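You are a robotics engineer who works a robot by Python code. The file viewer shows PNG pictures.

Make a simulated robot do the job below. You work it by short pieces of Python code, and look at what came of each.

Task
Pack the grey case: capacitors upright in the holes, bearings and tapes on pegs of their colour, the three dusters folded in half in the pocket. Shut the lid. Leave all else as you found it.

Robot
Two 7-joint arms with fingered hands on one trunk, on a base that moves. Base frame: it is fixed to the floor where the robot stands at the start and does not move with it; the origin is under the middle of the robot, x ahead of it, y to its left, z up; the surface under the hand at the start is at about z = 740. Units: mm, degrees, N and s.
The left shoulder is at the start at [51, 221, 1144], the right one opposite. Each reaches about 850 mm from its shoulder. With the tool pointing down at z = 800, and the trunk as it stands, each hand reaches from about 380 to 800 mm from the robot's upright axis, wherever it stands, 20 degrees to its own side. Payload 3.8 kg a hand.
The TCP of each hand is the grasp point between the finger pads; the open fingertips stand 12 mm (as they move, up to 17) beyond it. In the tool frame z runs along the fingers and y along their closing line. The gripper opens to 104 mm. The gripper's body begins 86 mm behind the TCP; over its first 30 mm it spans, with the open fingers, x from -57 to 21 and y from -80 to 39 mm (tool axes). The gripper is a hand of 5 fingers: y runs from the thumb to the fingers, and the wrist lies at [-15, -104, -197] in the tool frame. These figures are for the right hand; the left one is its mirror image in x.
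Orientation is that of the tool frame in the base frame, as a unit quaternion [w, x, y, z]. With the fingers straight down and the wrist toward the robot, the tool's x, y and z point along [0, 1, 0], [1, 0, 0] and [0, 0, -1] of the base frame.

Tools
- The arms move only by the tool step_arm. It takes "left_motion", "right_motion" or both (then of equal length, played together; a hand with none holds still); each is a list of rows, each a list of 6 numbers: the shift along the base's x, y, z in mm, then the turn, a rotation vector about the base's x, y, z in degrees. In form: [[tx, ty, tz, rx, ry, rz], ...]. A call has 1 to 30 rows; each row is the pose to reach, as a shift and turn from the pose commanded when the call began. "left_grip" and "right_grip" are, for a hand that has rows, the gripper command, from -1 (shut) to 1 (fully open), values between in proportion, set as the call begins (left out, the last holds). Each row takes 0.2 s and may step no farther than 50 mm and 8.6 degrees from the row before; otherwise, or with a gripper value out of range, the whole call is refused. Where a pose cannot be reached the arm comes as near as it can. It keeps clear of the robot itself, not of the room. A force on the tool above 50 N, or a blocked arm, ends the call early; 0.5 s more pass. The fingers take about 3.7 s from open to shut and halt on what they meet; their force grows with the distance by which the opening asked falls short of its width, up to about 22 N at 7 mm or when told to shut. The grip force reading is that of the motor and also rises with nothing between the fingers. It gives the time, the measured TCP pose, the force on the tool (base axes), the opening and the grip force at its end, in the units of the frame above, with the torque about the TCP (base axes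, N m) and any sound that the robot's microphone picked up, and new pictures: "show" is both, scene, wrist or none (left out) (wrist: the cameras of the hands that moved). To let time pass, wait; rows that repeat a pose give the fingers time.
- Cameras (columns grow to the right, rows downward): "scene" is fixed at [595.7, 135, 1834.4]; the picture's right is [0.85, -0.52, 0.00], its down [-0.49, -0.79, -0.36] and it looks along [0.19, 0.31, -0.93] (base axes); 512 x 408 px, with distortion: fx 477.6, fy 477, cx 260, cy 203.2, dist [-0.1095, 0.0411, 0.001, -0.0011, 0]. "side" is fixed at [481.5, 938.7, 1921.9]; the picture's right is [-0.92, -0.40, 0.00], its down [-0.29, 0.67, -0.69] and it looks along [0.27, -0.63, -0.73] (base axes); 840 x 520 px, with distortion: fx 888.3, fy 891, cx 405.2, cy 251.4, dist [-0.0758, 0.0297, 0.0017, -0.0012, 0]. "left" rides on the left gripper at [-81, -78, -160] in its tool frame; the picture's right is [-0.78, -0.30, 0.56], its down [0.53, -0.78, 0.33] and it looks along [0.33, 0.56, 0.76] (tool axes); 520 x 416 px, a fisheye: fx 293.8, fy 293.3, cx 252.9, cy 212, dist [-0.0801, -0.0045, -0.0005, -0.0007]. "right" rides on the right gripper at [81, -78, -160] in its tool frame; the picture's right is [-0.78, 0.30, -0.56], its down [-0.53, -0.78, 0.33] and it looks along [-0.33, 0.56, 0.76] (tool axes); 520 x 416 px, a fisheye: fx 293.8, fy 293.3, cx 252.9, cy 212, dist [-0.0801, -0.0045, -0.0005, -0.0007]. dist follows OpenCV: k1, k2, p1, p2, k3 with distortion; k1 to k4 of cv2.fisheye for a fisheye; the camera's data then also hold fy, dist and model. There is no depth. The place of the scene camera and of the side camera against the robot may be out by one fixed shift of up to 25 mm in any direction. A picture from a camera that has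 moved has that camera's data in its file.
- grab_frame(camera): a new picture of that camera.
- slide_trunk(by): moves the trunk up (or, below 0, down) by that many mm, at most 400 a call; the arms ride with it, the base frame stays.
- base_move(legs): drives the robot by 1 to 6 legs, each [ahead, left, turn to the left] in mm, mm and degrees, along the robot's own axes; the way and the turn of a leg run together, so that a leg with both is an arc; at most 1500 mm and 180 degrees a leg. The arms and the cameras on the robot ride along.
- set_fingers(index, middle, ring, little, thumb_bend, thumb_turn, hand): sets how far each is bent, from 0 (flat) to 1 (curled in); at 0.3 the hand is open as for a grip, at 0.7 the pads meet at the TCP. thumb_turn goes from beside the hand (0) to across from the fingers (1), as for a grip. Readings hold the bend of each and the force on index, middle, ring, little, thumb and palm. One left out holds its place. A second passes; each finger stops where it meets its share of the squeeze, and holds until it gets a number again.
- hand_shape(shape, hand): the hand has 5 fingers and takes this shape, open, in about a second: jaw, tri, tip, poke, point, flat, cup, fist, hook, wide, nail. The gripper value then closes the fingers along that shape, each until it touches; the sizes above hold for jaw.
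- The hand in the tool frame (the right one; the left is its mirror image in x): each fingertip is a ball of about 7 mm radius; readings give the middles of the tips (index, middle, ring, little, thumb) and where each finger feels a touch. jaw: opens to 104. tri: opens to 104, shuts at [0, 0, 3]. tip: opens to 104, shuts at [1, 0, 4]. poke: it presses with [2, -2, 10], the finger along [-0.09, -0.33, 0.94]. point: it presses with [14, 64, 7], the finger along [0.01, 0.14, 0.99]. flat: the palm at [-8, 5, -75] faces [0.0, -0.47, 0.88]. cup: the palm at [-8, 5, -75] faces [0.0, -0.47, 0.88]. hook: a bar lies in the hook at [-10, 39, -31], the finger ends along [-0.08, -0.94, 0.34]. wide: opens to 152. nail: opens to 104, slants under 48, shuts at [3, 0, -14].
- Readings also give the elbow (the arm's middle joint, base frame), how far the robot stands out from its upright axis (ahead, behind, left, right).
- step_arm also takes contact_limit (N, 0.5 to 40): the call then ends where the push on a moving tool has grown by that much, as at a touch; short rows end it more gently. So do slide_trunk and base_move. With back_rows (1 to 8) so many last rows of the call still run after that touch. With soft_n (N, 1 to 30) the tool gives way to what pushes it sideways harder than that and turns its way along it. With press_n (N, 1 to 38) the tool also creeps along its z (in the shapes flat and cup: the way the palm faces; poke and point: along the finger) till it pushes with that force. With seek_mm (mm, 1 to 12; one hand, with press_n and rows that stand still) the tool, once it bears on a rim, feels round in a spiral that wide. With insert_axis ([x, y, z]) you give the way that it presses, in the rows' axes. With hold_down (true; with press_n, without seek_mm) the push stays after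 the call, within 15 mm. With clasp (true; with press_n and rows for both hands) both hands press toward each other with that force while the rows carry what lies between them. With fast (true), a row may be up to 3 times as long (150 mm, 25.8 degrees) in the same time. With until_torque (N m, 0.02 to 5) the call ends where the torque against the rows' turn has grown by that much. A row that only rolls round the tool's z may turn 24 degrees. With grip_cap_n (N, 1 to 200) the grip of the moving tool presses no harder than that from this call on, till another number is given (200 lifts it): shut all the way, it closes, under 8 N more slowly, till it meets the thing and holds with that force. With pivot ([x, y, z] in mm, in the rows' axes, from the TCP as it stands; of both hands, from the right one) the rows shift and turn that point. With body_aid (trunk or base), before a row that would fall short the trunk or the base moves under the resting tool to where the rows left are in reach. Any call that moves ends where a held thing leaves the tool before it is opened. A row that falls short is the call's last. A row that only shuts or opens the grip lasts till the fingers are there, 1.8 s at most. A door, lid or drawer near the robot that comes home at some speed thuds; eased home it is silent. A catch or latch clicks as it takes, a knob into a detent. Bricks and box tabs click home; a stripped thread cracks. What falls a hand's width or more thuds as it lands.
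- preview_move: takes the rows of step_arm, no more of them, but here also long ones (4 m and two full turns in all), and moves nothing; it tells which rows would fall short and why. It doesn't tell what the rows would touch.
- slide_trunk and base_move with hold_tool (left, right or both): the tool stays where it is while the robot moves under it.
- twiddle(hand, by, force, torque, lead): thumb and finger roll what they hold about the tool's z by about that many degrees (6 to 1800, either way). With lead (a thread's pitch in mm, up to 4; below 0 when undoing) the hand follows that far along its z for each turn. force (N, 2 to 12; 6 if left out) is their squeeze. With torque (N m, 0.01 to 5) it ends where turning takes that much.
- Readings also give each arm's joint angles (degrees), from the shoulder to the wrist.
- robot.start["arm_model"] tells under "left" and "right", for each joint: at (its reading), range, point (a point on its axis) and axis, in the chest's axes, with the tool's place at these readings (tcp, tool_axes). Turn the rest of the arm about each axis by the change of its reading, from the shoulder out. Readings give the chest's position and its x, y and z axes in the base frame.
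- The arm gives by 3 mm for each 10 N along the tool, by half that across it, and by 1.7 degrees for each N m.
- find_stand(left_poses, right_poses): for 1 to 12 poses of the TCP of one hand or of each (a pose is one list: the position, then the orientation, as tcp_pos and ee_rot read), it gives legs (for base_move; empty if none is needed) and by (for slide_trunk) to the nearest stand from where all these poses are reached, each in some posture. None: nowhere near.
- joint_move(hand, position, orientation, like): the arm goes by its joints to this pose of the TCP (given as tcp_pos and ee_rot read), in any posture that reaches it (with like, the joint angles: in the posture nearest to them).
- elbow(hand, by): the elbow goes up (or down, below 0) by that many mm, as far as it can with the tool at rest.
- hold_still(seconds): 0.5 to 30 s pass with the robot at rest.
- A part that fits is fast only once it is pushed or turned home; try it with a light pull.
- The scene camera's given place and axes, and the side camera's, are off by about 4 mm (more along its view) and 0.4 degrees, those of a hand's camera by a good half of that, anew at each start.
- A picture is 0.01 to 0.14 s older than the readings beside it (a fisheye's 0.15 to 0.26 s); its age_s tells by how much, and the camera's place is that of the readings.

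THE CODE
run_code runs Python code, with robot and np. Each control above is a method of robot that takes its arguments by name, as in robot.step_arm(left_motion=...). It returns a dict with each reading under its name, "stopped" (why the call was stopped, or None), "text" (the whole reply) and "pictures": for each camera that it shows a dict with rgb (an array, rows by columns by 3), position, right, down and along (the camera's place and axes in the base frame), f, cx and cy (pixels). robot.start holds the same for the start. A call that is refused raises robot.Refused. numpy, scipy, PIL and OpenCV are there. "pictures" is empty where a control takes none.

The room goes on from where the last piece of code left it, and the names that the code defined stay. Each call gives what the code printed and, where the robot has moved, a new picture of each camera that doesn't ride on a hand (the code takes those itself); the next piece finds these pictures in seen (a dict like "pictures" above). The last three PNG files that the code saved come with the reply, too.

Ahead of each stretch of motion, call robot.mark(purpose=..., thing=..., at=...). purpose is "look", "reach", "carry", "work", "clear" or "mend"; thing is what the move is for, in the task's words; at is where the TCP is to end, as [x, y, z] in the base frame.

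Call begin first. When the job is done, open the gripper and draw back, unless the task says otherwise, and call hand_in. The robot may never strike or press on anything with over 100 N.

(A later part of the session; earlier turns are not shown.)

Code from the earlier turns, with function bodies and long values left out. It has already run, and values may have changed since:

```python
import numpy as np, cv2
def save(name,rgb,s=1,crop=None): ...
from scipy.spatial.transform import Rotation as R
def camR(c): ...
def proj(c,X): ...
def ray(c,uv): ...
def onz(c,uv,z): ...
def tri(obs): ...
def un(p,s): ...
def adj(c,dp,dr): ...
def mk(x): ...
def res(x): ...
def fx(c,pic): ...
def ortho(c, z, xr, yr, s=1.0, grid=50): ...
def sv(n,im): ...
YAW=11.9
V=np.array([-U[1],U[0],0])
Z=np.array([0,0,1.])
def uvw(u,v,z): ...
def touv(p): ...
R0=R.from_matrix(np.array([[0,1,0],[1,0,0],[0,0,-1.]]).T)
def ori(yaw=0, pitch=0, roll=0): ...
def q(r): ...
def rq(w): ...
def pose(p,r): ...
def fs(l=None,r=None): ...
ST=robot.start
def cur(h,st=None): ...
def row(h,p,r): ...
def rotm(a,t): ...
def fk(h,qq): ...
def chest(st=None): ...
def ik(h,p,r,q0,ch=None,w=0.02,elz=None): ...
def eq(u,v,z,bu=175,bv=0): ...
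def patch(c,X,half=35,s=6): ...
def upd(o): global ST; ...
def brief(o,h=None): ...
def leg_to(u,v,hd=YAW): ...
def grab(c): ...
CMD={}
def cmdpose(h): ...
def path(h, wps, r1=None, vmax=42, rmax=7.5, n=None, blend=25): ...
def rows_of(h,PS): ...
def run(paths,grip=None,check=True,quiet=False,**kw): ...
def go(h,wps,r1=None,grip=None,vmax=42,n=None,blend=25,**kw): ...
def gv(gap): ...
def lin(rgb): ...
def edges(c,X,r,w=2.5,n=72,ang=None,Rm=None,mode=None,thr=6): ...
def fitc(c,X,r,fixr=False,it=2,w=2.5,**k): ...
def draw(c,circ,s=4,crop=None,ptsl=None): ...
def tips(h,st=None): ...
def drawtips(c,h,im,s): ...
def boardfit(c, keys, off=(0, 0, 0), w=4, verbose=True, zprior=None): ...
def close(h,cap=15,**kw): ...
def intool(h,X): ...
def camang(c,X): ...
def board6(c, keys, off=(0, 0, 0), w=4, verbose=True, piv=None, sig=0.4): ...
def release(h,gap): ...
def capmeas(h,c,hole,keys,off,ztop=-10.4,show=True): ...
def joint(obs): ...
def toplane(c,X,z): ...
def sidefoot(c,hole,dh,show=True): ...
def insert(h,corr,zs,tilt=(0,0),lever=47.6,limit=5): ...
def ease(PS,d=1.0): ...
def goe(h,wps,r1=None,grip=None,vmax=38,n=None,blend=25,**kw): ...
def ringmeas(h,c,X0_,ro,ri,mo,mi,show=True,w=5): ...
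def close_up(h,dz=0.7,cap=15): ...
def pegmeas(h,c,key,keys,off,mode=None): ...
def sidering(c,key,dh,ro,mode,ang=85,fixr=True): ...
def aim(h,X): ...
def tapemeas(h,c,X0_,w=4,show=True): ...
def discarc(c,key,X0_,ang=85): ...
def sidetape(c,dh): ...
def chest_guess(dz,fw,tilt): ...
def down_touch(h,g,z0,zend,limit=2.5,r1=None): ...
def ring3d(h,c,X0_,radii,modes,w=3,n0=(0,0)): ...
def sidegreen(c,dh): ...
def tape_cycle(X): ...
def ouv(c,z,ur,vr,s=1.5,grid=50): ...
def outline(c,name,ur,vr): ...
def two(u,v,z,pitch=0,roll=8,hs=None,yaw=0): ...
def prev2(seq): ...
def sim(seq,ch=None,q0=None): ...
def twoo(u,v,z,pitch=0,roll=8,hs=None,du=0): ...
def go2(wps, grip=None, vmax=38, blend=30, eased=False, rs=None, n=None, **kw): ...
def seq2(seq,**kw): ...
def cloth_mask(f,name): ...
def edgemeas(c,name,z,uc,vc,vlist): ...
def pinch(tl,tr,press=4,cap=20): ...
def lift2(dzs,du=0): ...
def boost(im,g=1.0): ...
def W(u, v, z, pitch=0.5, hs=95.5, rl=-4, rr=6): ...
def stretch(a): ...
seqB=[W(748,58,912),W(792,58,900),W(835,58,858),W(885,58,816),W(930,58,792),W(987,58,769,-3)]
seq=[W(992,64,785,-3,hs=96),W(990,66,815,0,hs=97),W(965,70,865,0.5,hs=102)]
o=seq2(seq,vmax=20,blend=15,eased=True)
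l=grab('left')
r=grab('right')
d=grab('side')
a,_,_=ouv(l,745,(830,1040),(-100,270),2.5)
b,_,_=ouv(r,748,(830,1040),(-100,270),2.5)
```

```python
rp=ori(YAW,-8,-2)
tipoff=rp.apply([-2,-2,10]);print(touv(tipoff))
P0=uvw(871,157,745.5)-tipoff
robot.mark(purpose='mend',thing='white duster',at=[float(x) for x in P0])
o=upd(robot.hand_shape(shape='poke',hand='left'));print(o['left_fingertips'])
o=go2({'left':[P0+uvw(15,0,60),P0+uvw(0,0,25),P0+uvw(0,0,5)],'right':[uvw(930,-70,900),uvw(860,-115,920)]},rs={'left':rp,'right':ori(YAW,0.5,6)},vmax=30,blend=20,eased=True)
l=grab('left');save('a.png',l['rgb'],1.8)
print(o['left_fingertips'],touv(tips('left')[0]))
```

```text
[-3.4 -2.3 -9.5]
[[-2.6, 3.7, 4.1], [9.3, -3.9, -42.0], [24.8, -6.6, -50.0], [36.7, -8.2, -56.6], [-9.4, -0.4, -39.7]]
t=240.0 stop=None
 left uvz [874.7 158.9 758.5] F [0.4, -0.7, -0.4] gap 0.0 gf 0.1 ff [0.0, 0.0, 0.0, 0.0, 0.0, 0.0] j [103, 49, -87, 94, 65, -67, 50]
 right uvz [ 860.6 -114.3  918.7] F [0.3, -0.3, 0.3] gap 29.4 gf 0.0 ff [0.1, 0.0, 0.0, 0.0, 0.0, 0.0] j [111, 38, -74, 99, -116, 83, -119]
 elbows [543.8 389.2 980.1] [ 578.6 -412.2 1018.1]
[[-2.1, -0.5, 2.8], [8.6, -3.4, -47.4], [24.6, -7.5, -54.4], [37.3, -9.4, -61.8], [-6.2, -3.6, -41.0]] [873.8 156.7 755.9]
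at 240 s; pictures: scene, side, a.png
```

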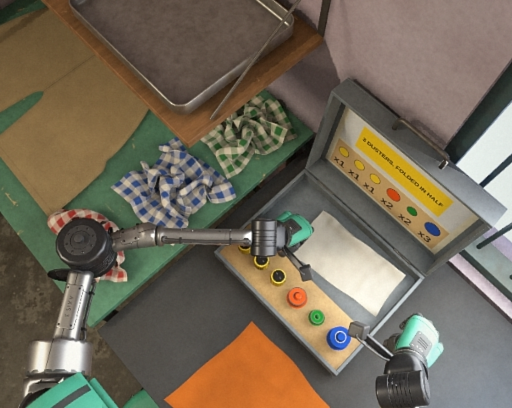

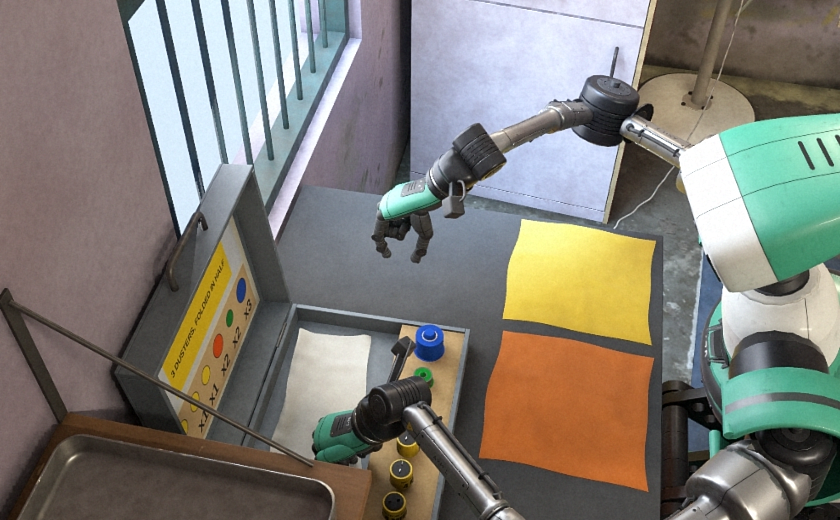

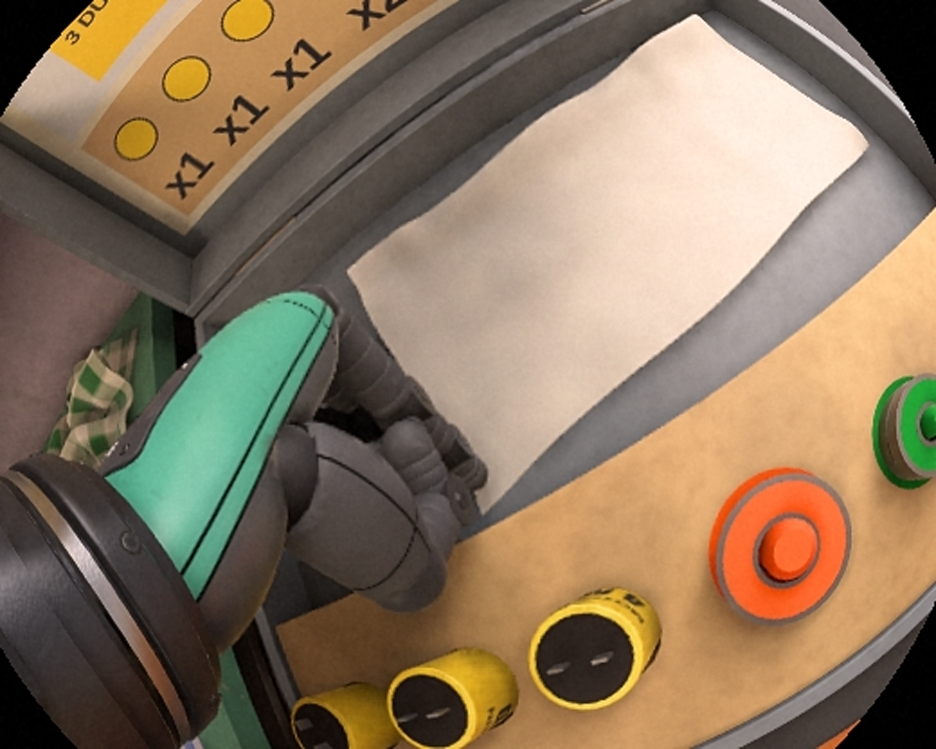

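```python
p,rr=cmdpose('left')
o=run({'left':[(p+uvw(-1,0,-2),rr),(p+uvw(-1,0,-3),rr),(p+uvw(-1,0,-3),rr)]},check=False,press_n=2.5)
p,rr=cmdpose('left');print(touv(tips('left')[0]))
PS=[(p+uvw(30*t,4*t,0),rr) for t in (0.1,0.25,0.4,0.55,0.7,0.85,0.97,1)]
o=run({'left':PS},check=False,press_n=2.5)
print(touv(tips('left')[0]))
l=grab('left');save('a.png',l['rgb'],1.8)
a,_,_=ouv(l,745,(830,1040),(-100,270),2.5);sv('b.png',a)
```

```text
t=240.9 stop=None
 left uvz [872.3 159.4 753.5] F [0.5, -0.3, 0.1] gap 0.0 gf 0.0 ff [0.0, 0.1, 0.1, 0.0, 0.0, 0.0] j [102, 49, -87, 94, 65, -67, 50]
[871.4 157.3 750.9]
t=243.0 stop=None
 left uvz [897.2 162.5 751.5] F [-5.3, -2.1, 8.0] gap 0.0 gf 0.2 ff [0.0, 0.0, 0.0, 0.1, 0.1, 0.1] j [102, 46, -87, 86, 66, -65, 46]
[893.5 159.1 750. ]
at 243 s; pictures: scene, side, a.png, b.png
```

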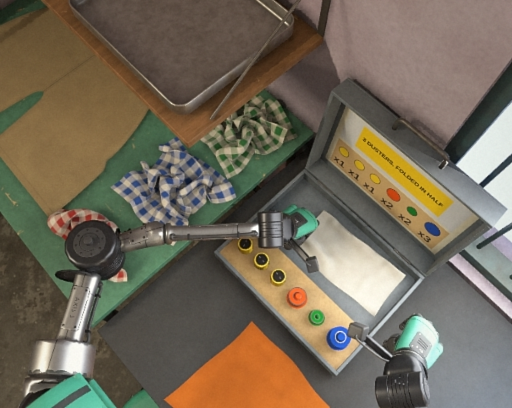

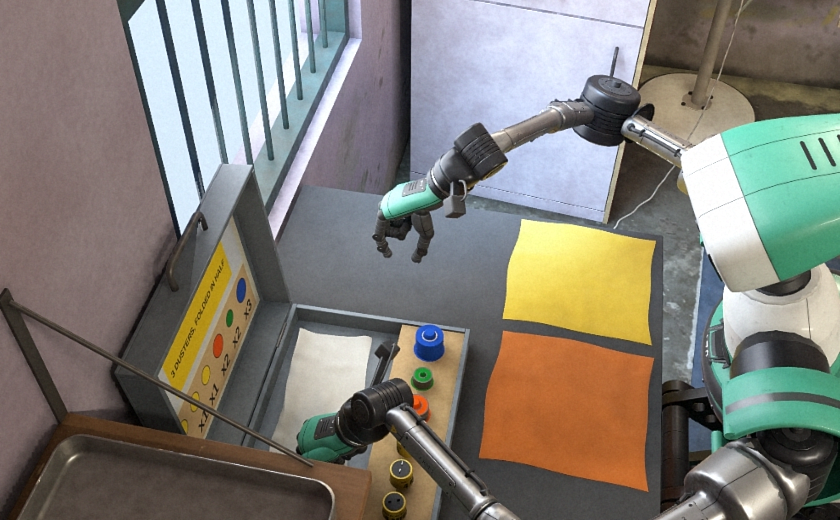

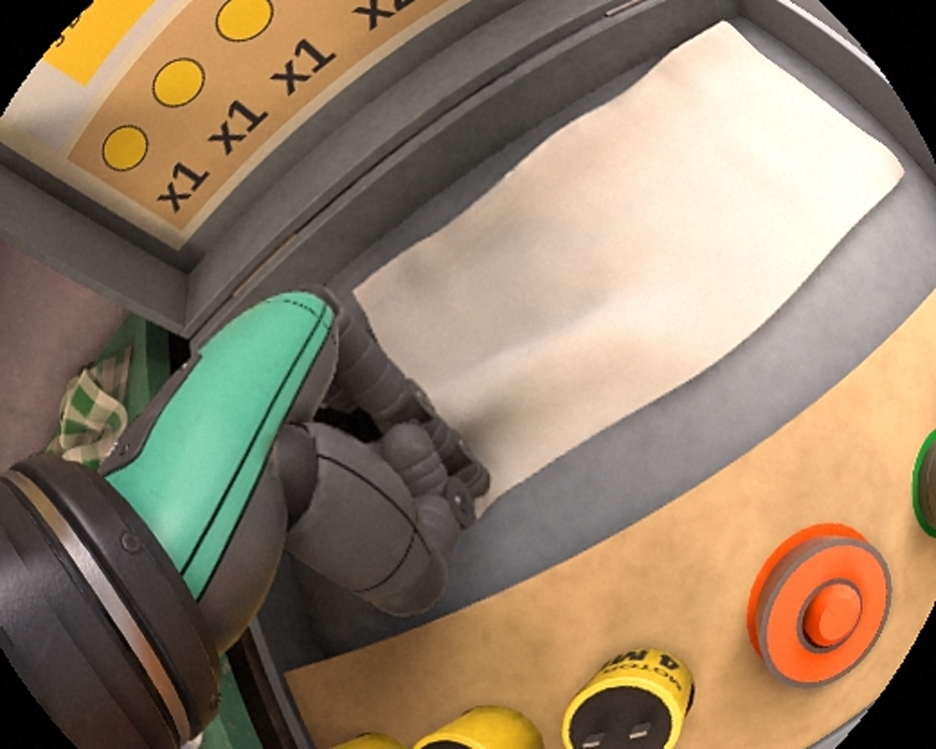

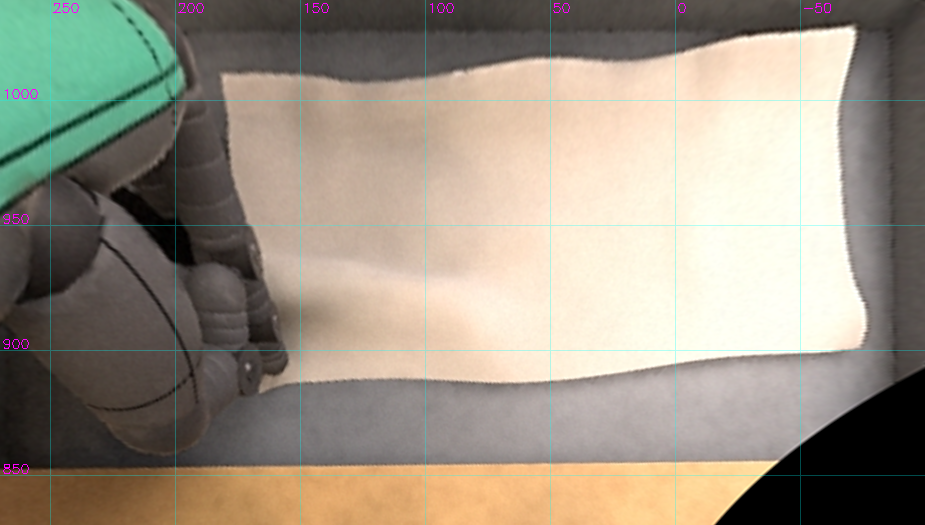

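```python
robot.mark(purpose='clear',thing='white duster',at=[float(x) for x in uvw(850,110,910)])
p,rr=cmdpose('left')
o=go('left',[p+uvw(3,0,25),uvw(893,150,860),uvw(850,110,910)],ori(YAW,0.5,-6),vmax=32,blend=30)
robot.mark(purpose='reach',thing='orange duster',at=[float(x) for x in uvw(580,80,750)])
o=upd(robot.hand_shape(shape='tip',hand='left'))
l=grab('left');save('a.png',l['rgb'],1.8)
a,_,_=ouv(l,745,(830,1040),(-100,270),2.5);sv('b.png',a)
for du in (0,50,75,95,110):
    seq=[twoo(572.5+9+du,-17,749,0.5,6,97)]
    print(du);prev2(seq);sim(seq)
```

```text
t=244.8 stop=None
 left uvz [851.4 110.8 906.5] F [0.4, 0.0, -0.3] gap 0.0 gf 0.1 ff [0.0, 0.0, 0.0, 0.1, 0.0, 0.0] j [112, 50, -78, 104, 68, -77, 58]
0
['left hand would fall short: row 1 (row 1: joint 4 at its end (1 is at the shoulder); short by 115.0 mm and 0.0 degrees; the last pose is in reach with the trunk moved by 100.0 mm; with body_aid the robot looks for a place from which the rows are in reach)', 'right hand would fall short: row 1 (row 1: joint 4 at its end (1 is at the shoulder); short by 98.0 mm and 0.0 degrees; the last pose is in reach with the trunk moved by 100.0 mm; with body_aid the robot looks for a place from which the rows are in reach)']
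left [579.5  76.  749. ] [ 116   47 -109  142   54  -82  102] 69.6 elbow [ 548.4  384.3 1022.6]
right [ 581.5 -112.   752. ] [  87   41  -84  142 -138  102  -84] 56.9 elbow [ 553.5 -425.1  918.6]
50
['left hand would fall short: row 1 (row 1: joint 4 at its end (1 is at the shoulder); short by 58.0 mm and 0.0 degrees; the last pose is in reach with the trunk moved by 50.0 mm; with body_aid the robot looks for a place from which the rows are in reach)', 'right hand would fall short: row 1 (row 1: joint 4 at its end (1 is at the shoulder); short by 37.0 mm and 0.0 degrees; the last pose is in reach with the trunk moved by 50.0 mm; with body_aid the robot looks for a place from which the rows are in reach)']
left [629.5  76.  749. ] [ 108   56 -102  142   46  -79   94] 35.3 elbow [516.1 415.7 995.1]
right [ 631.5 -112.   752. ] [  89   50  -85  142 -140   91  -89] 24.9 elbow [ 529.  -459.   934.2]
75
['left hand would fall short: row 1 (row 1: joint 4 at its end (1 is at the shoulder); short by 22.0 mm and 0.0 degrees; the last pose is in reach with the trunk moved by 50.0 mm; with body_aid the robot looks for a place from which the rows are in reach)']
left [654.5  76.  749. ] [102  59 -97 142  43 -78  91] 17.2 elbow [503.3 424.6 980.9]
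right [ 656.5 -112.   752. ] [  91   53  -86  142 -142   86  -89] 7.6 elbow [ 520.3 -470.1  944.2]
95
['every row is in reach']
left [674.5  76.  749. ] [ 96  61 -91 142  39 -78  88] 2.2 elbow [493.1 429.7 965.7]
right [ 676.5 -112.   752. ] [  92   54  -87  140 -142   83  -90] 0.0 elbow [ 518.6 -472.8  949.1]
110
['every row is in reach']
left [689.5  76.  749. ] [ 95  61 -90 140  40 -77  87] 0.0 elbow [495.  428.1 963. ]
right [ 691.5 -112.   752. ] [  92   53  -87  138 -141   82  -92] 0.0 elbow [ 521.3 -470.6  949.7]
at 250 s; pictures: scene, side, a.png, b.png
```

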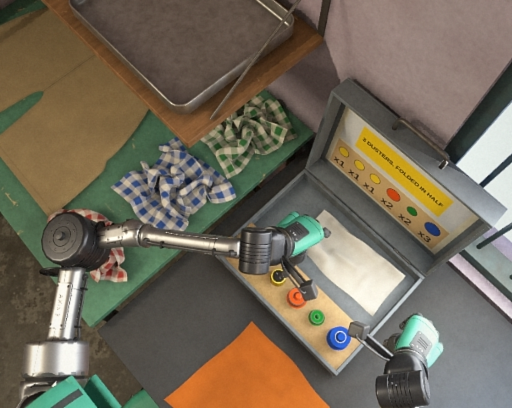

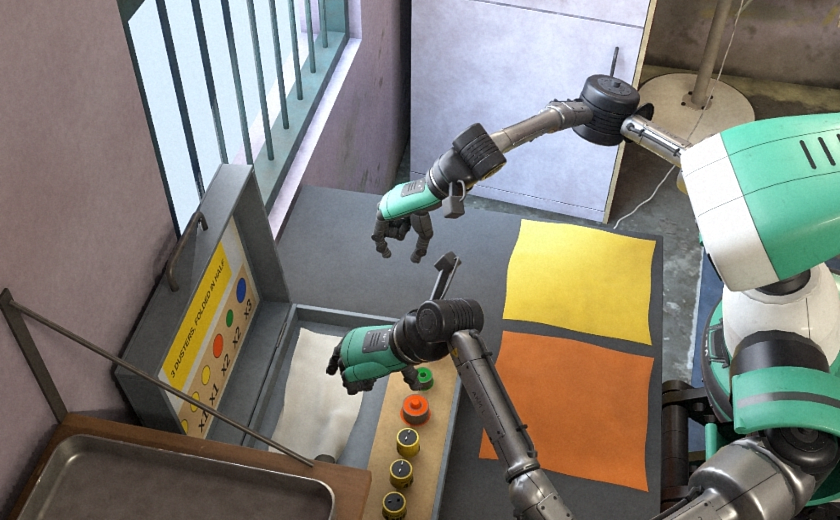

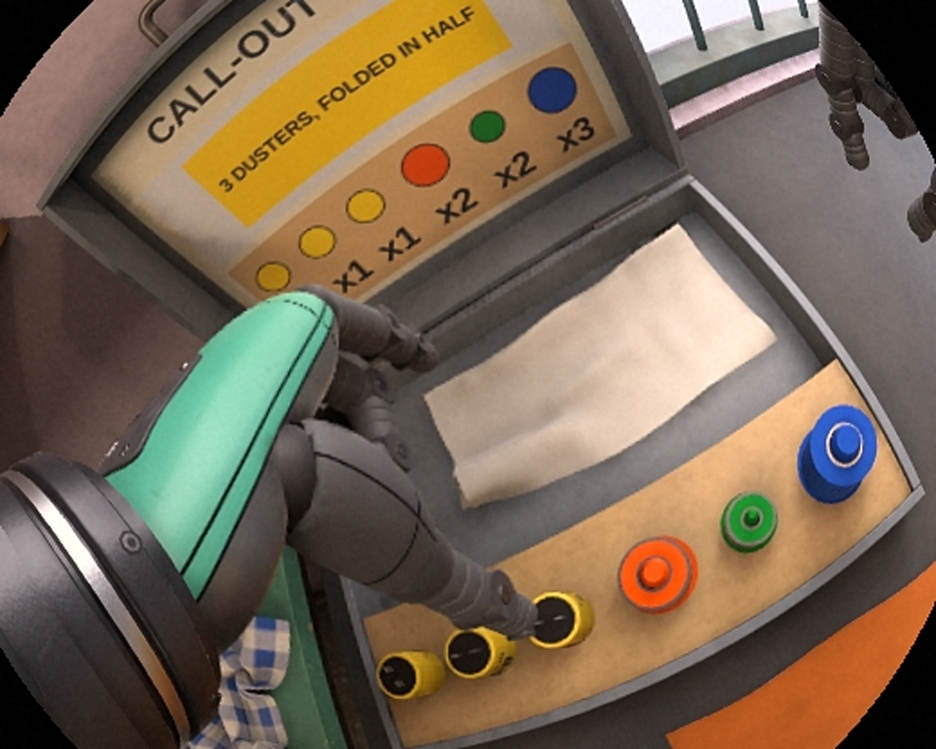

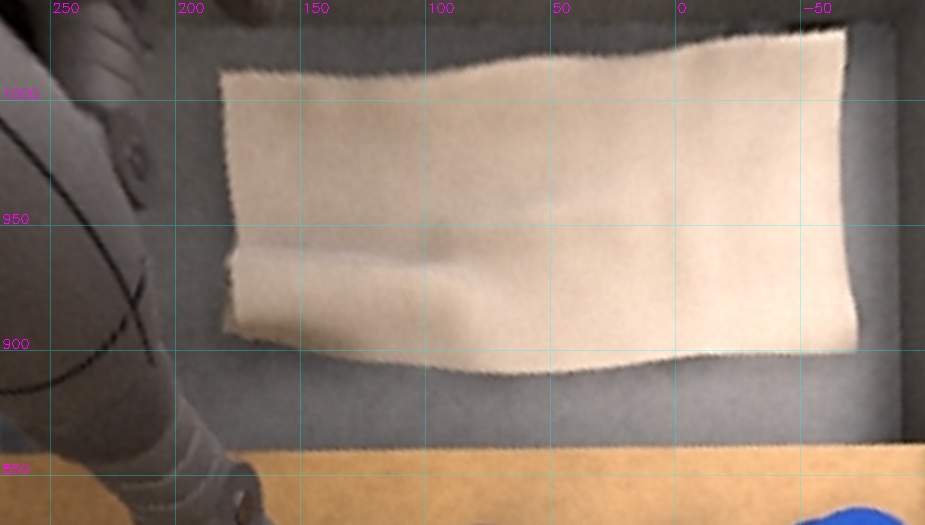

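```python
robot.mark(purpose='reach',thing='orange duster',at=[float(x) for x in uvw(580,76,750)])
leg=leg_to(120,-30);print(leg)
o=upd(robot.base_move(legs=[leg]));CMD.clear();brief(o);print(o['robot x, y, heading'],touv(np.r_[o['robot x, y, heading'][:2],0]))
seq=[twoo(625,-17,880,0.5,6,98),twoo(578,-17,805,0.5,6,98)]
prev2(seq+[twoo(572,-17,749,0.5,6,98)]);sim(seq)
```

```text
[-109.88024227440829, 2.61455058759409, 0.20000000000000107]
t=252.0 stop=None
 left uvz [740.5 115.  905.3] F [0.5, -0.1, -0.4] gap 92.0 gf 0.0 ff [0.0, 0.0, 0.0, 0.0, 0.0, 0.0] j [112, 50, -78, 104, 68, -77, 57]
 right uvz [ 749.7 -111.4  917.8] F [0.3, 0.0, 0.4] gap 29.4 gf 0.0 ff [0.0, 0.0, 0.0, 0.0, 0.0, 0.1] j [110, 38, -74, 99, -116, 82, -119]
[120.9, -6.5, 12.2] [117.  -31.3   0. ]
['every row is in reach']
left [623.  77. 880.] [111  56 -78 130  65 -84  76] 0.0 elbow [ 405.3  416.9 1016.1]
left [576.  77. 805.] [103  61 -85 141  51 -81  85] 0.0 elbow [386.6 431.  988.7]
right [ 625. -113.  883.] [ 107   50  -74  129 -117   88 -102] 0.0 elbow [ 430.  -457.6 1005.6]
right [ 578. -113.  808.] [  99   54  -81  140 -130   86  -93] 0.0 elbow [ 413.3 -471.6  976.2]
at 253 s; pictures: scene, side
```

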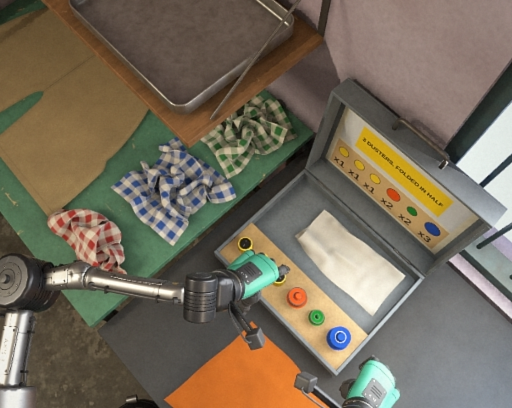

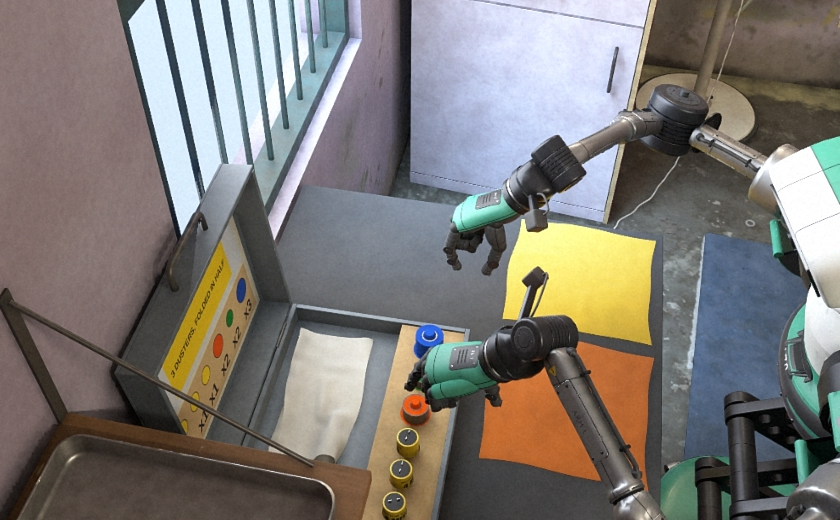

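```python
seq=[twoo(625,-17,885,0.5,6,98),twoo(577,-17,830,0.5,6,98),twoo(574,-17,800,0.5,6,98)]
o=seq2(seq,vmax=30,blend=40,eased=True,grip=gv(48))
l=grab('left');r=grab('right')
print('L');a=edgemeas(l,'orange',739.5,572,-17,[90,80,60,30,0,-30,-60,-90,-115])
print('R');b=edgemeas(r,'orange',742.5,572,-17,[80,60,30,0,-30,-60,-90,-115,-125])
sv('a.png',np.hstack([a,b]))
for h in('left','right'): print(o[h+'_fingertips'])
```

```text
t=257.6 stop=None
 left uvz [571.3  77.2 800.8] F [0.5, 0.0, -0.2] gap 46.9 gf 0.0 ff [0.1, 0.0, 0.0, 0.1, 0.1, 0.1] j [102, 61, -85, 142, 50, -81, 85]
 right uvz [ 573.1 -112.8  803.4] F [-0.1, -0.1, -0.3] gap 46.0 gf 0.0 ff [0.1, 0.0, 0.0, 0.1, 0.1, 0.0] j [98, 55, -81, 141, -131, 86, -93]
 elbows [383.3 432.1 984.9] [ 410.4 -472.7  972.9]
L
  v 90  u 450..694 mid 571.5 len 244
  v 80  u 450..694 mid 572.2 len 244
  v 60  u 452..694 mid 573.0 len 242
  v 30  u 451..696 mid 573.2 len 244
  v 0  u 449..698 mid 573.2 len 248
  v -30  u 448..697 mid 572.8 len 248
  v -60  u 448..692 mid 570.5 len 244
  v -90  u 446..688 mid 567.2 len 242
  v -115  u 480..687 mid 583.2 len 208
  u 542  v -140..108
  u 557  v -142..88
  u 572  v -142..106
R
  v 80  u 512..694 mid 602.8 len 182
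  v 60  u 484..694 mid 589.2 len 210
  v 30  u 454..697 mid 575.5 len 243
  v 0  u 452..698 mid 575.5 len 246
  v -30  u 452..698 mid 575.2 len 246
  v -60  u 452..694 mid 573.2 len 242
  v -90  u 450..690 mid 570.2 len 240
  v -115  u 447..690 mid 568.2 len 242
  v -125  u 452..690 mid 570.8 len 238
  u 542  v -138..108
  u 557  v -122..106
  u 572  v -141..106
[[0.1, 30.6, 4.0], [9.4, -3.5, -46.6], [24.6, -7.5, -54.4], [36.2, -7.7, -61.6], [-0.3, -32.1, 2.0]]
[[-0.5, 30.8, 4.5], [-8.9, -4.0, -47.1], [-25.7, -7.3, -55.0], [-36.2, -7.5, -61.6], [0.8, -31.2, 3.4]]
at 258 s; pictures: scene, side, a.png
```

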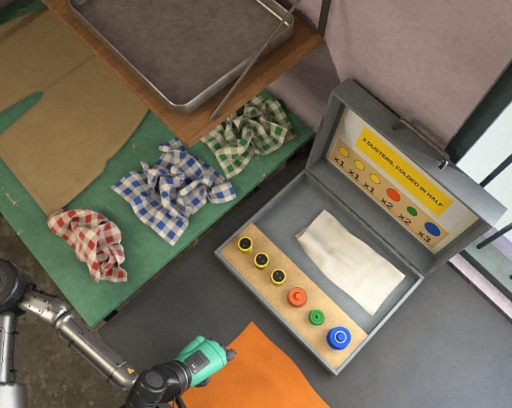

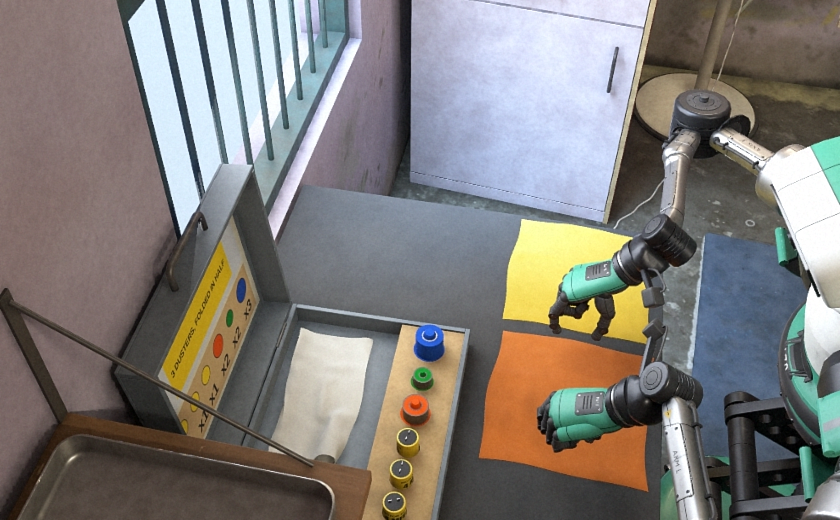

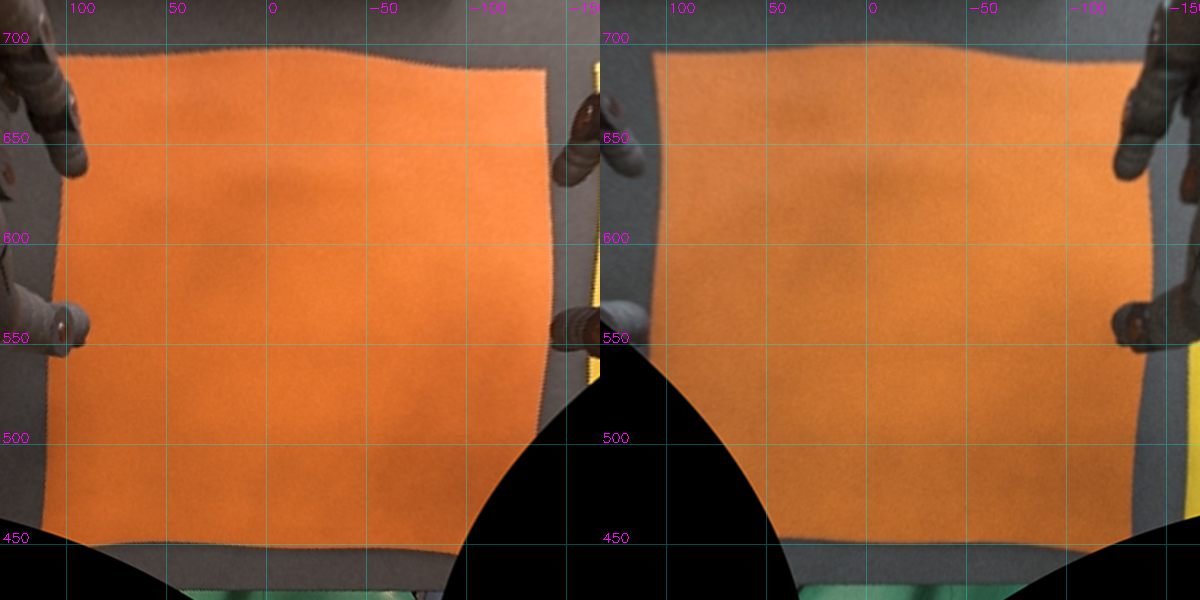

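```python
rl=ori(YAW,0.7,-6);r_=ori(YAW,0.8,6)
o=go2({'left':[uvw(571,79,751)],'right':[uvw(567.5,-114,755)]},rs={'left':rl,'right':r_},vmax=18)
o=run({h:[cmdpose(h)]*4 for h in('left','right')},check=False,press_n=5)
for h in('left','right'): print(o[h+'_fingertips'],np.round([touv(t) for t in tips(h)],1)[[0,4]].tolist(),o.get(h+'_touch'))
```

```text
t=258.8 stop=None
 left uvz [570.8  79.  751. ] F [0.2, 0.1, -0.1] gap 46.9 gf 0.0 ff [0.0, 0.1, 0.0, 0.0, 0.0, 0.1] j [97, 61, -92, 141, 40, -77, 88]
 right uvz [ 566.8 -113.3  755.7] F [0.3, -0.1, 0.4] gap 46.0 gf 0.0 ff [0.0, 0.0, 0.0, 0.0, 0.0, 0.0] j [92, 55, -87, 141, -141, 83, -91]
 elbows [381.2 432.7 968. ] [ 403.8 -474.5  952. ]
t=260.1 stop=None
 left uvz [570.7  78.2 749.9] F [0.6, 0.8, 6.4] gap 47.4 gf 0.1 ff [0.1, 0.0, 0.0, 0.0, 0.1, 0.0] j [96, 61, -92, 141, 40, -77, 87]
 right uvz [ 566.6 -113.2  753.5] F [0.1, -0.7, 4.1] gap 47.8 gf 0.1 ff [0.0, 0.1, 0.0, 0.0, 0.1, 0.1] j [92, 55, -87, 140, -141, 83, -91]
[[0.1, 30.6, 4.0], [9.4, -3.5, -46.6], [24.6, -7.5, -54.4], [36.2, -7.7, -61.6], [1.2, -31.5, 3.8]] [[601.3, 77.8, 746.2], [539.2, 79.1, 745.7]] None
[[-0.5, 30.8, 4.5], [-8.9, -4.0, -47.1], [-25.7, -7.3, -55.0], [-36.2, -7.5, -61.6], [0.4, -32.4, 1.8]] [[597.5, -113.1, 749.4], [534.3, -112.7, 751.4]] None
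at 260 s; pictures: scene, side
```

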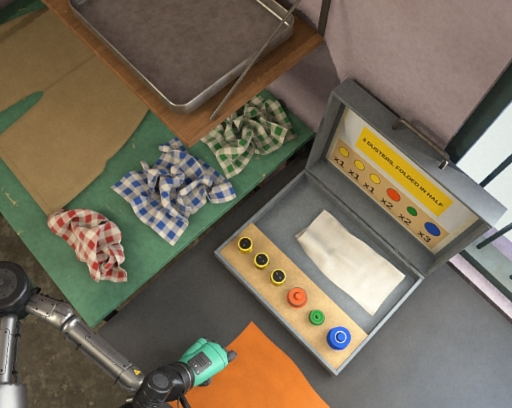

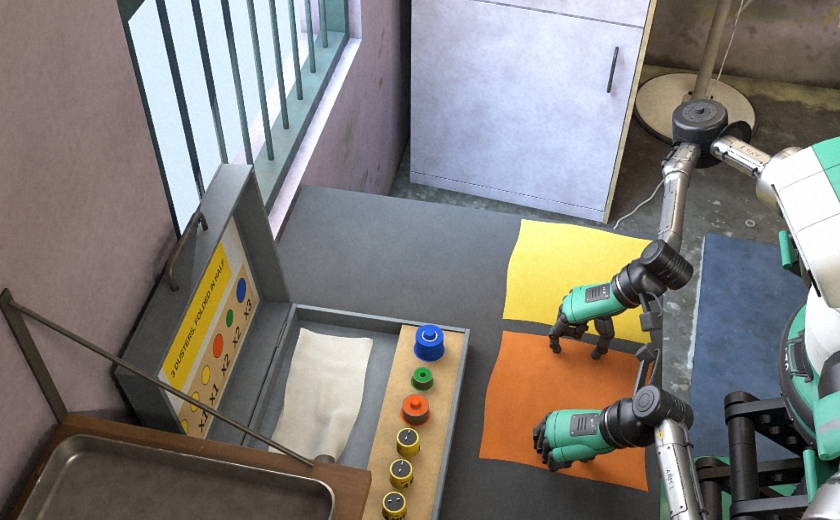

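```python
o=run({h:[cmdpose(h)] for h in('left','right')},grip=-1,check=False,press_n=5,grip_cap_n=20)
for h in('left','right'): print(o[h+'_fingertips'],np.round([touv(t) for t in tips(h)],1)[[0,4]].tolist())
l=grab('left');r=grab('right')
print('L');a=edgemeas(l,'orange',739.5,572,-17,[90,80,60,30,0,-30,-60,-90])
print('R');b=edgemeas(r,'orange',742.5,572,-17,[30,0,-30,-60,-90,-115,-125])
sv('a.png',np.hstack([a,b]));save('b.png',np.hstack([l['rgb'],r['rgb']]),1.4)
```

```text
t=263.6 stop=None
 left uvz [568.4  78.7 750. ] F [-3.3, -0.7, 5.5] gap 0.0 gf 19.9 ff [0.0, 0.0, 0.0, 0.0, 0.0, 0.0] j [96, 61, -91, 141, 40, -77, 88]
 right uvz [ 565.4 -112.2  753.4] F [-1.7, 1.5, 3.7] gap 0.0 gf 20.1 ff [0.1, 0.0, 0.0, 0.0, 0.1, 0.0] j [92, 55, -87, 141, -142, 83, -90]
[[-3.0, -1.4, 2.4], [9.3, -3.2, -47.5], [24.8, -6.7, -55.6], [36.2, -7.7, -61.6], [-0.2, -11.2, 4.0]] [[567.0, 75.5, 747.9], [557.3, 78.1, 745.9]]
[[4.2, -8.0, 0.2], [-9.4, -3.4, -53.7], [-24.3, -7.1, -60.8], [-36.0, -8.8, -66.5], [-1.7, -13.4, 1.7]] [[557.4, -108.0, 753.5], [552.0, -113.8, 751.3]]
L
  v 90  u 462..692 mid 577.5 len 230
  v 80  u 459..692 mid 575.8 len 234
  v 60  u 457..692 mid 574.8 len 236
  v 30  u 457..694 mid 575.5 len 237
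  v 0  u 456..696 mid 575.8 len 240
  v -30  u 456..695 mid 575.2 len 240
  v -60  u 456..690 mid 573.5 len 234
  v -90  u 486..683 mid 584.8 len 196
  u 542  v -138..106
  u 557  v -108..74
  u 572  v -115..70
R
  v 30  u 471..696 mid 583.5 len 225
  v 0  u 458..698 mid 578.0 len 239
  v -30  u 458..697 mid 577.8 len 238
  v -60  u 460..692 mid 576.2 len 232
  v -90  u 460..688 mid 574.0 len 228
  v -115  u 458..688 mid 572.5 len 230
  v -125  u 460..687 mid 573.2 len 228
  u 542  v -137..93
  u 557  v -104..74
  u 572  v -102..71
at 265 s; pictures: scene, side, a.png, b.png
```

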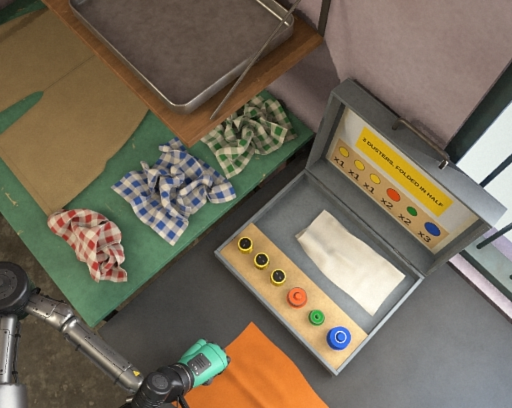

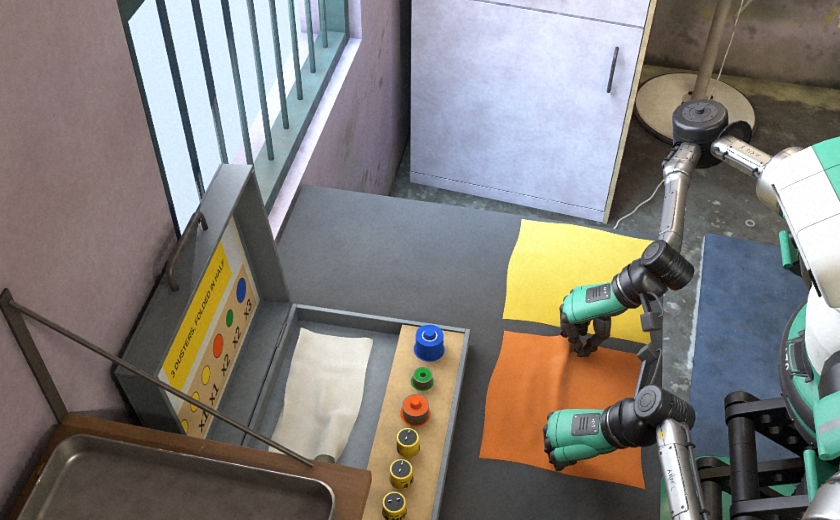

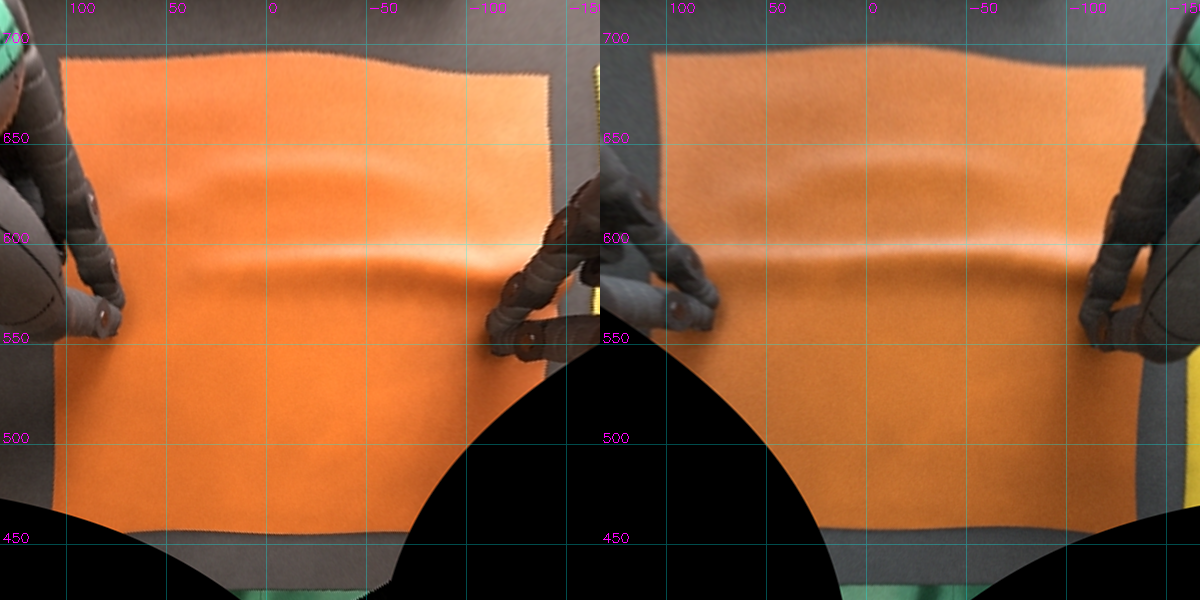

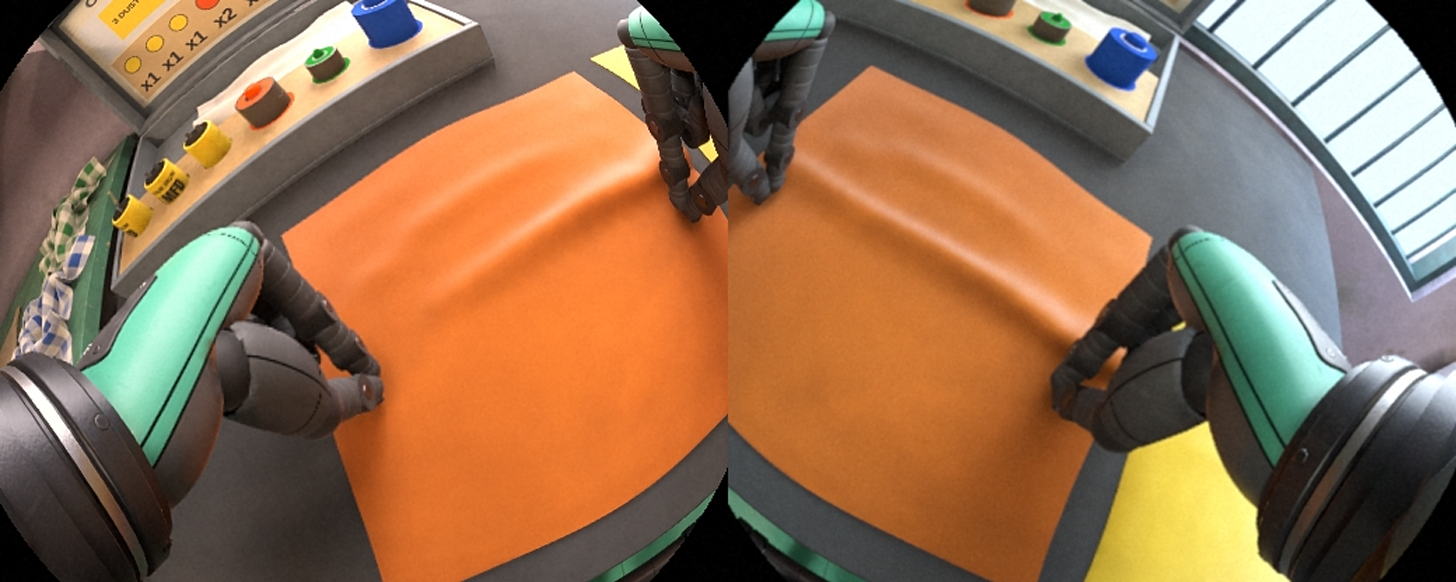

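```python
def tv(o,h): return touv(np.array(o[h+'_torque'])*1000)
for h in('left','right'): print(h,tv(ST,h),touv(np.array(ST[h+'_contact_force'])))
robot.mark(purpose='mend',thing='orange duster',at=[float(x) for x in uvw(574,79,750)])
rl=ori(YAW,-0.5,-6);r_=ori(YAW,-0.5,6)
tl=uvw(574,79,751.5);tr=uvw(571,-114,755.5)
PS={'left':[(tl+Z*10,rl)]+[(tl+Z*16,rl)]*9,'right':[(tr+Z*10,r_)]+[(tr+Z*16,r_)]*9}
o=run(PS,grip=gv(56))
o=go2({'left':[tl],'right':[tr]},rs={'left':rl,'right':r_},n=3)
T0={h:tv(o,h) for h in PS};F0={h:touv(np.array(o[h+'_contact_force'])) for h in PS};print(T0,F0)
o=run({h:[cmdpose(h)]*5 for h in('left','right')},check=False,press_n=9)
def cop(o):
    for h in('left','right'):
        F=touv(np.array(o[h+'_contact_force']))-F0[h];t=tv(o,h)-T0[h]
        print(h,'F',F,'t',t,'cop u %.1f'%(-(t[1]+11*F[0])/F[2]),np.round([touv(x) for x in tips(h)],1)[[0,4]].tolist())
cop(o)
l=grab('left');r=grab('right');save('b.png',np.hstack([l['rgb'],r['rgb']]),1.4)
```

```text
left [-19.5 198.3 -30. ] [-3.4 -0.   5.5]
right [ -0.5 143.2 -20. ] [-1.4  1.8  3.7]
t=267.8 stop=None
 left uvz [576.   79.1 764. ] F [0.4, 0.0, -0.5] gap 56.8 gf 0.0 ff [0.0, 0.1, 0.1, 0.0, 0.0, 0.1] j [98, 61, -89, 140, 44, -78, 86]
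 right uvz [ 572.8 -114.9  769.9] F [0.2, 0.2, 0.0] gap 56.4 gf 0.1 ff [0.0, 0.1, 0.0, 0.0, 0.1, 0.1] j [94, 55, -84, 140, -137, 83, -92]
t=269.0 stop=None
 left uvz [576.1  78.7 749. ] F [0.2, 0.3, 2.1] gap 56.8 gf 0.0 ff [0.0, 0.1, 0.0, 0.0, 0.1, 0.0] j [96, 61, -90, 140, 41, -76, 86]
 right uvz [ 572.3 -115.1  754.3] F [-0.1, -0.1, 1.1] gap 56.6 gf 0.0 ff [0.0, 0.0, 0.1, 0.0, 0.0, 0.0] j [92, 55, -86, 139, -139, 83, -92]
 elbows [382.2 431.4 966.2] [ 406.3 -473.   951.8]
{'left': array([ -1.5,  41.2, -40. ]), 'right': array([-33.5, -13.4,   0. ])} {'left': array([0.3, 0.3, 2.1]), 'right': array([-0.1, -0.1,  1.1])}
t=270.5 stop=None
 left uvz [575.7  78.4 748.5] F [0.5, 2.0, 8.3] gap 55.9 gf 0.0 ff [0.1, 0.1, 0.0, 0.1, 0.0, 0.0] j [96, 60, -90, 139, 41, -76, 86]
 right uvz [ 572.1 -114.1  753.7] F [0.0, -0.7, 8.4] gap 56.1 gf 0.0 ff [0.1, 0.0, 0.0, 0.1, 0.0, 0.0] j [92, 55, -86, 139, -140, 82, -91]
left F [0.6 1.6 6.2] t [  4.6  70.6 -30. ] cop u -12.5 [[611.1, 78.2, 744.4], [539.3, 79.6, 745.3]]
right F [-0.  -0.6  7.3] t [  47.9 -112.3   60. ] cop u 15.4 [[606.9, -113.4, 749.3], [535.4, -114.3, 750.1]]
at 271 s; pictures: scene, side, b.png
```

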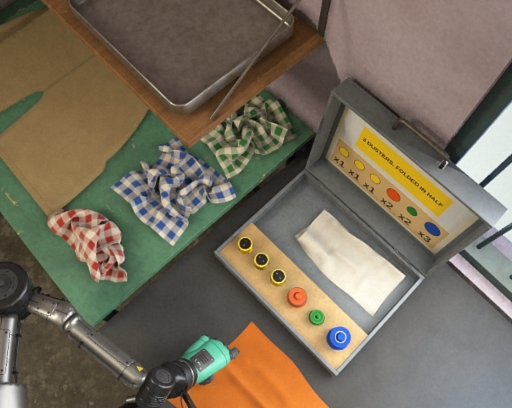

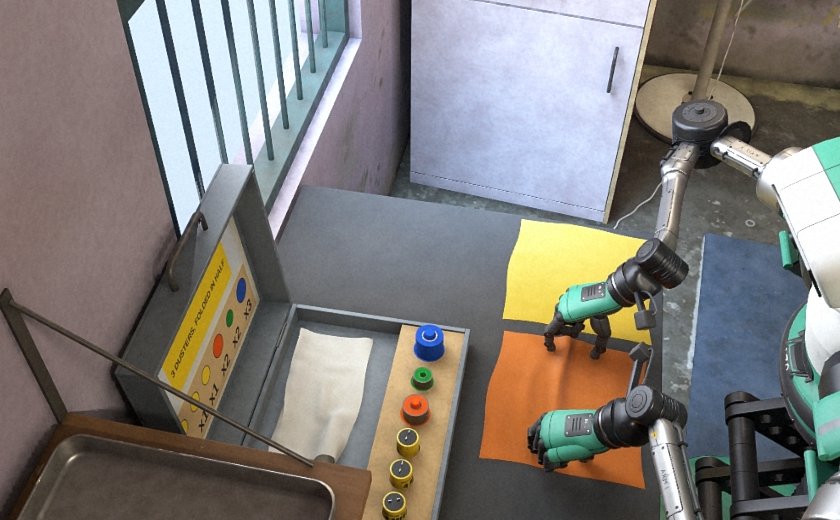

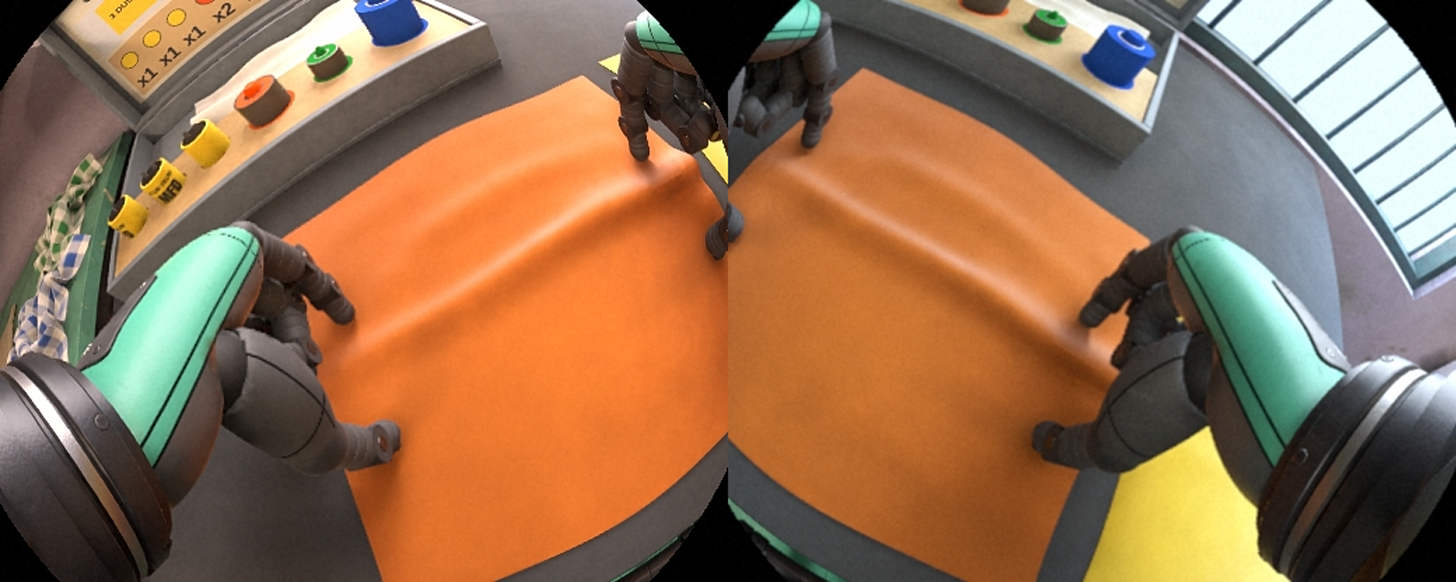

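```python
T0={'left':np.array([0,30.,-20]),'right':np.array([0,30.,20])};F0={'left':np.array([.4,0,-.4]),'right':np.array([.2,0,.1])}
dp={'left':-0.25,'right':0.45}
PS={h:[(cmdpose(h)[0],R.from_rotvec(-V*np.radians(dp[h]))*cmdpose(h)[1])]*3 for h in dp}
o=run(PS,check=False,press_n=9,quiet=True);cop(o)
for h in dp: print(h,(R.from_euler('z',-YAW,degrees=True)*cur(h)[1]*R0.inv()).as_euler('xyz',degrees=True))
```

```text
left F [0.9 1.6 9.3] t [  7.3 295.5 -60. ] cop u -32.9 [[610.0, 77.8, 745.0], [540.0, 78.0, 746.1]]
right F [-0.7 -1.3  7.6] t [-10.3 115.2   0. ] cop u -14.2 [[606.8, -113.8, 749.7], [535.3, -114.6, 749.9]]
left [-6.3  0.3  0. ]
right [ 6.1 -0.5 -0.3]
at 272 s; pictures: scene, side
```

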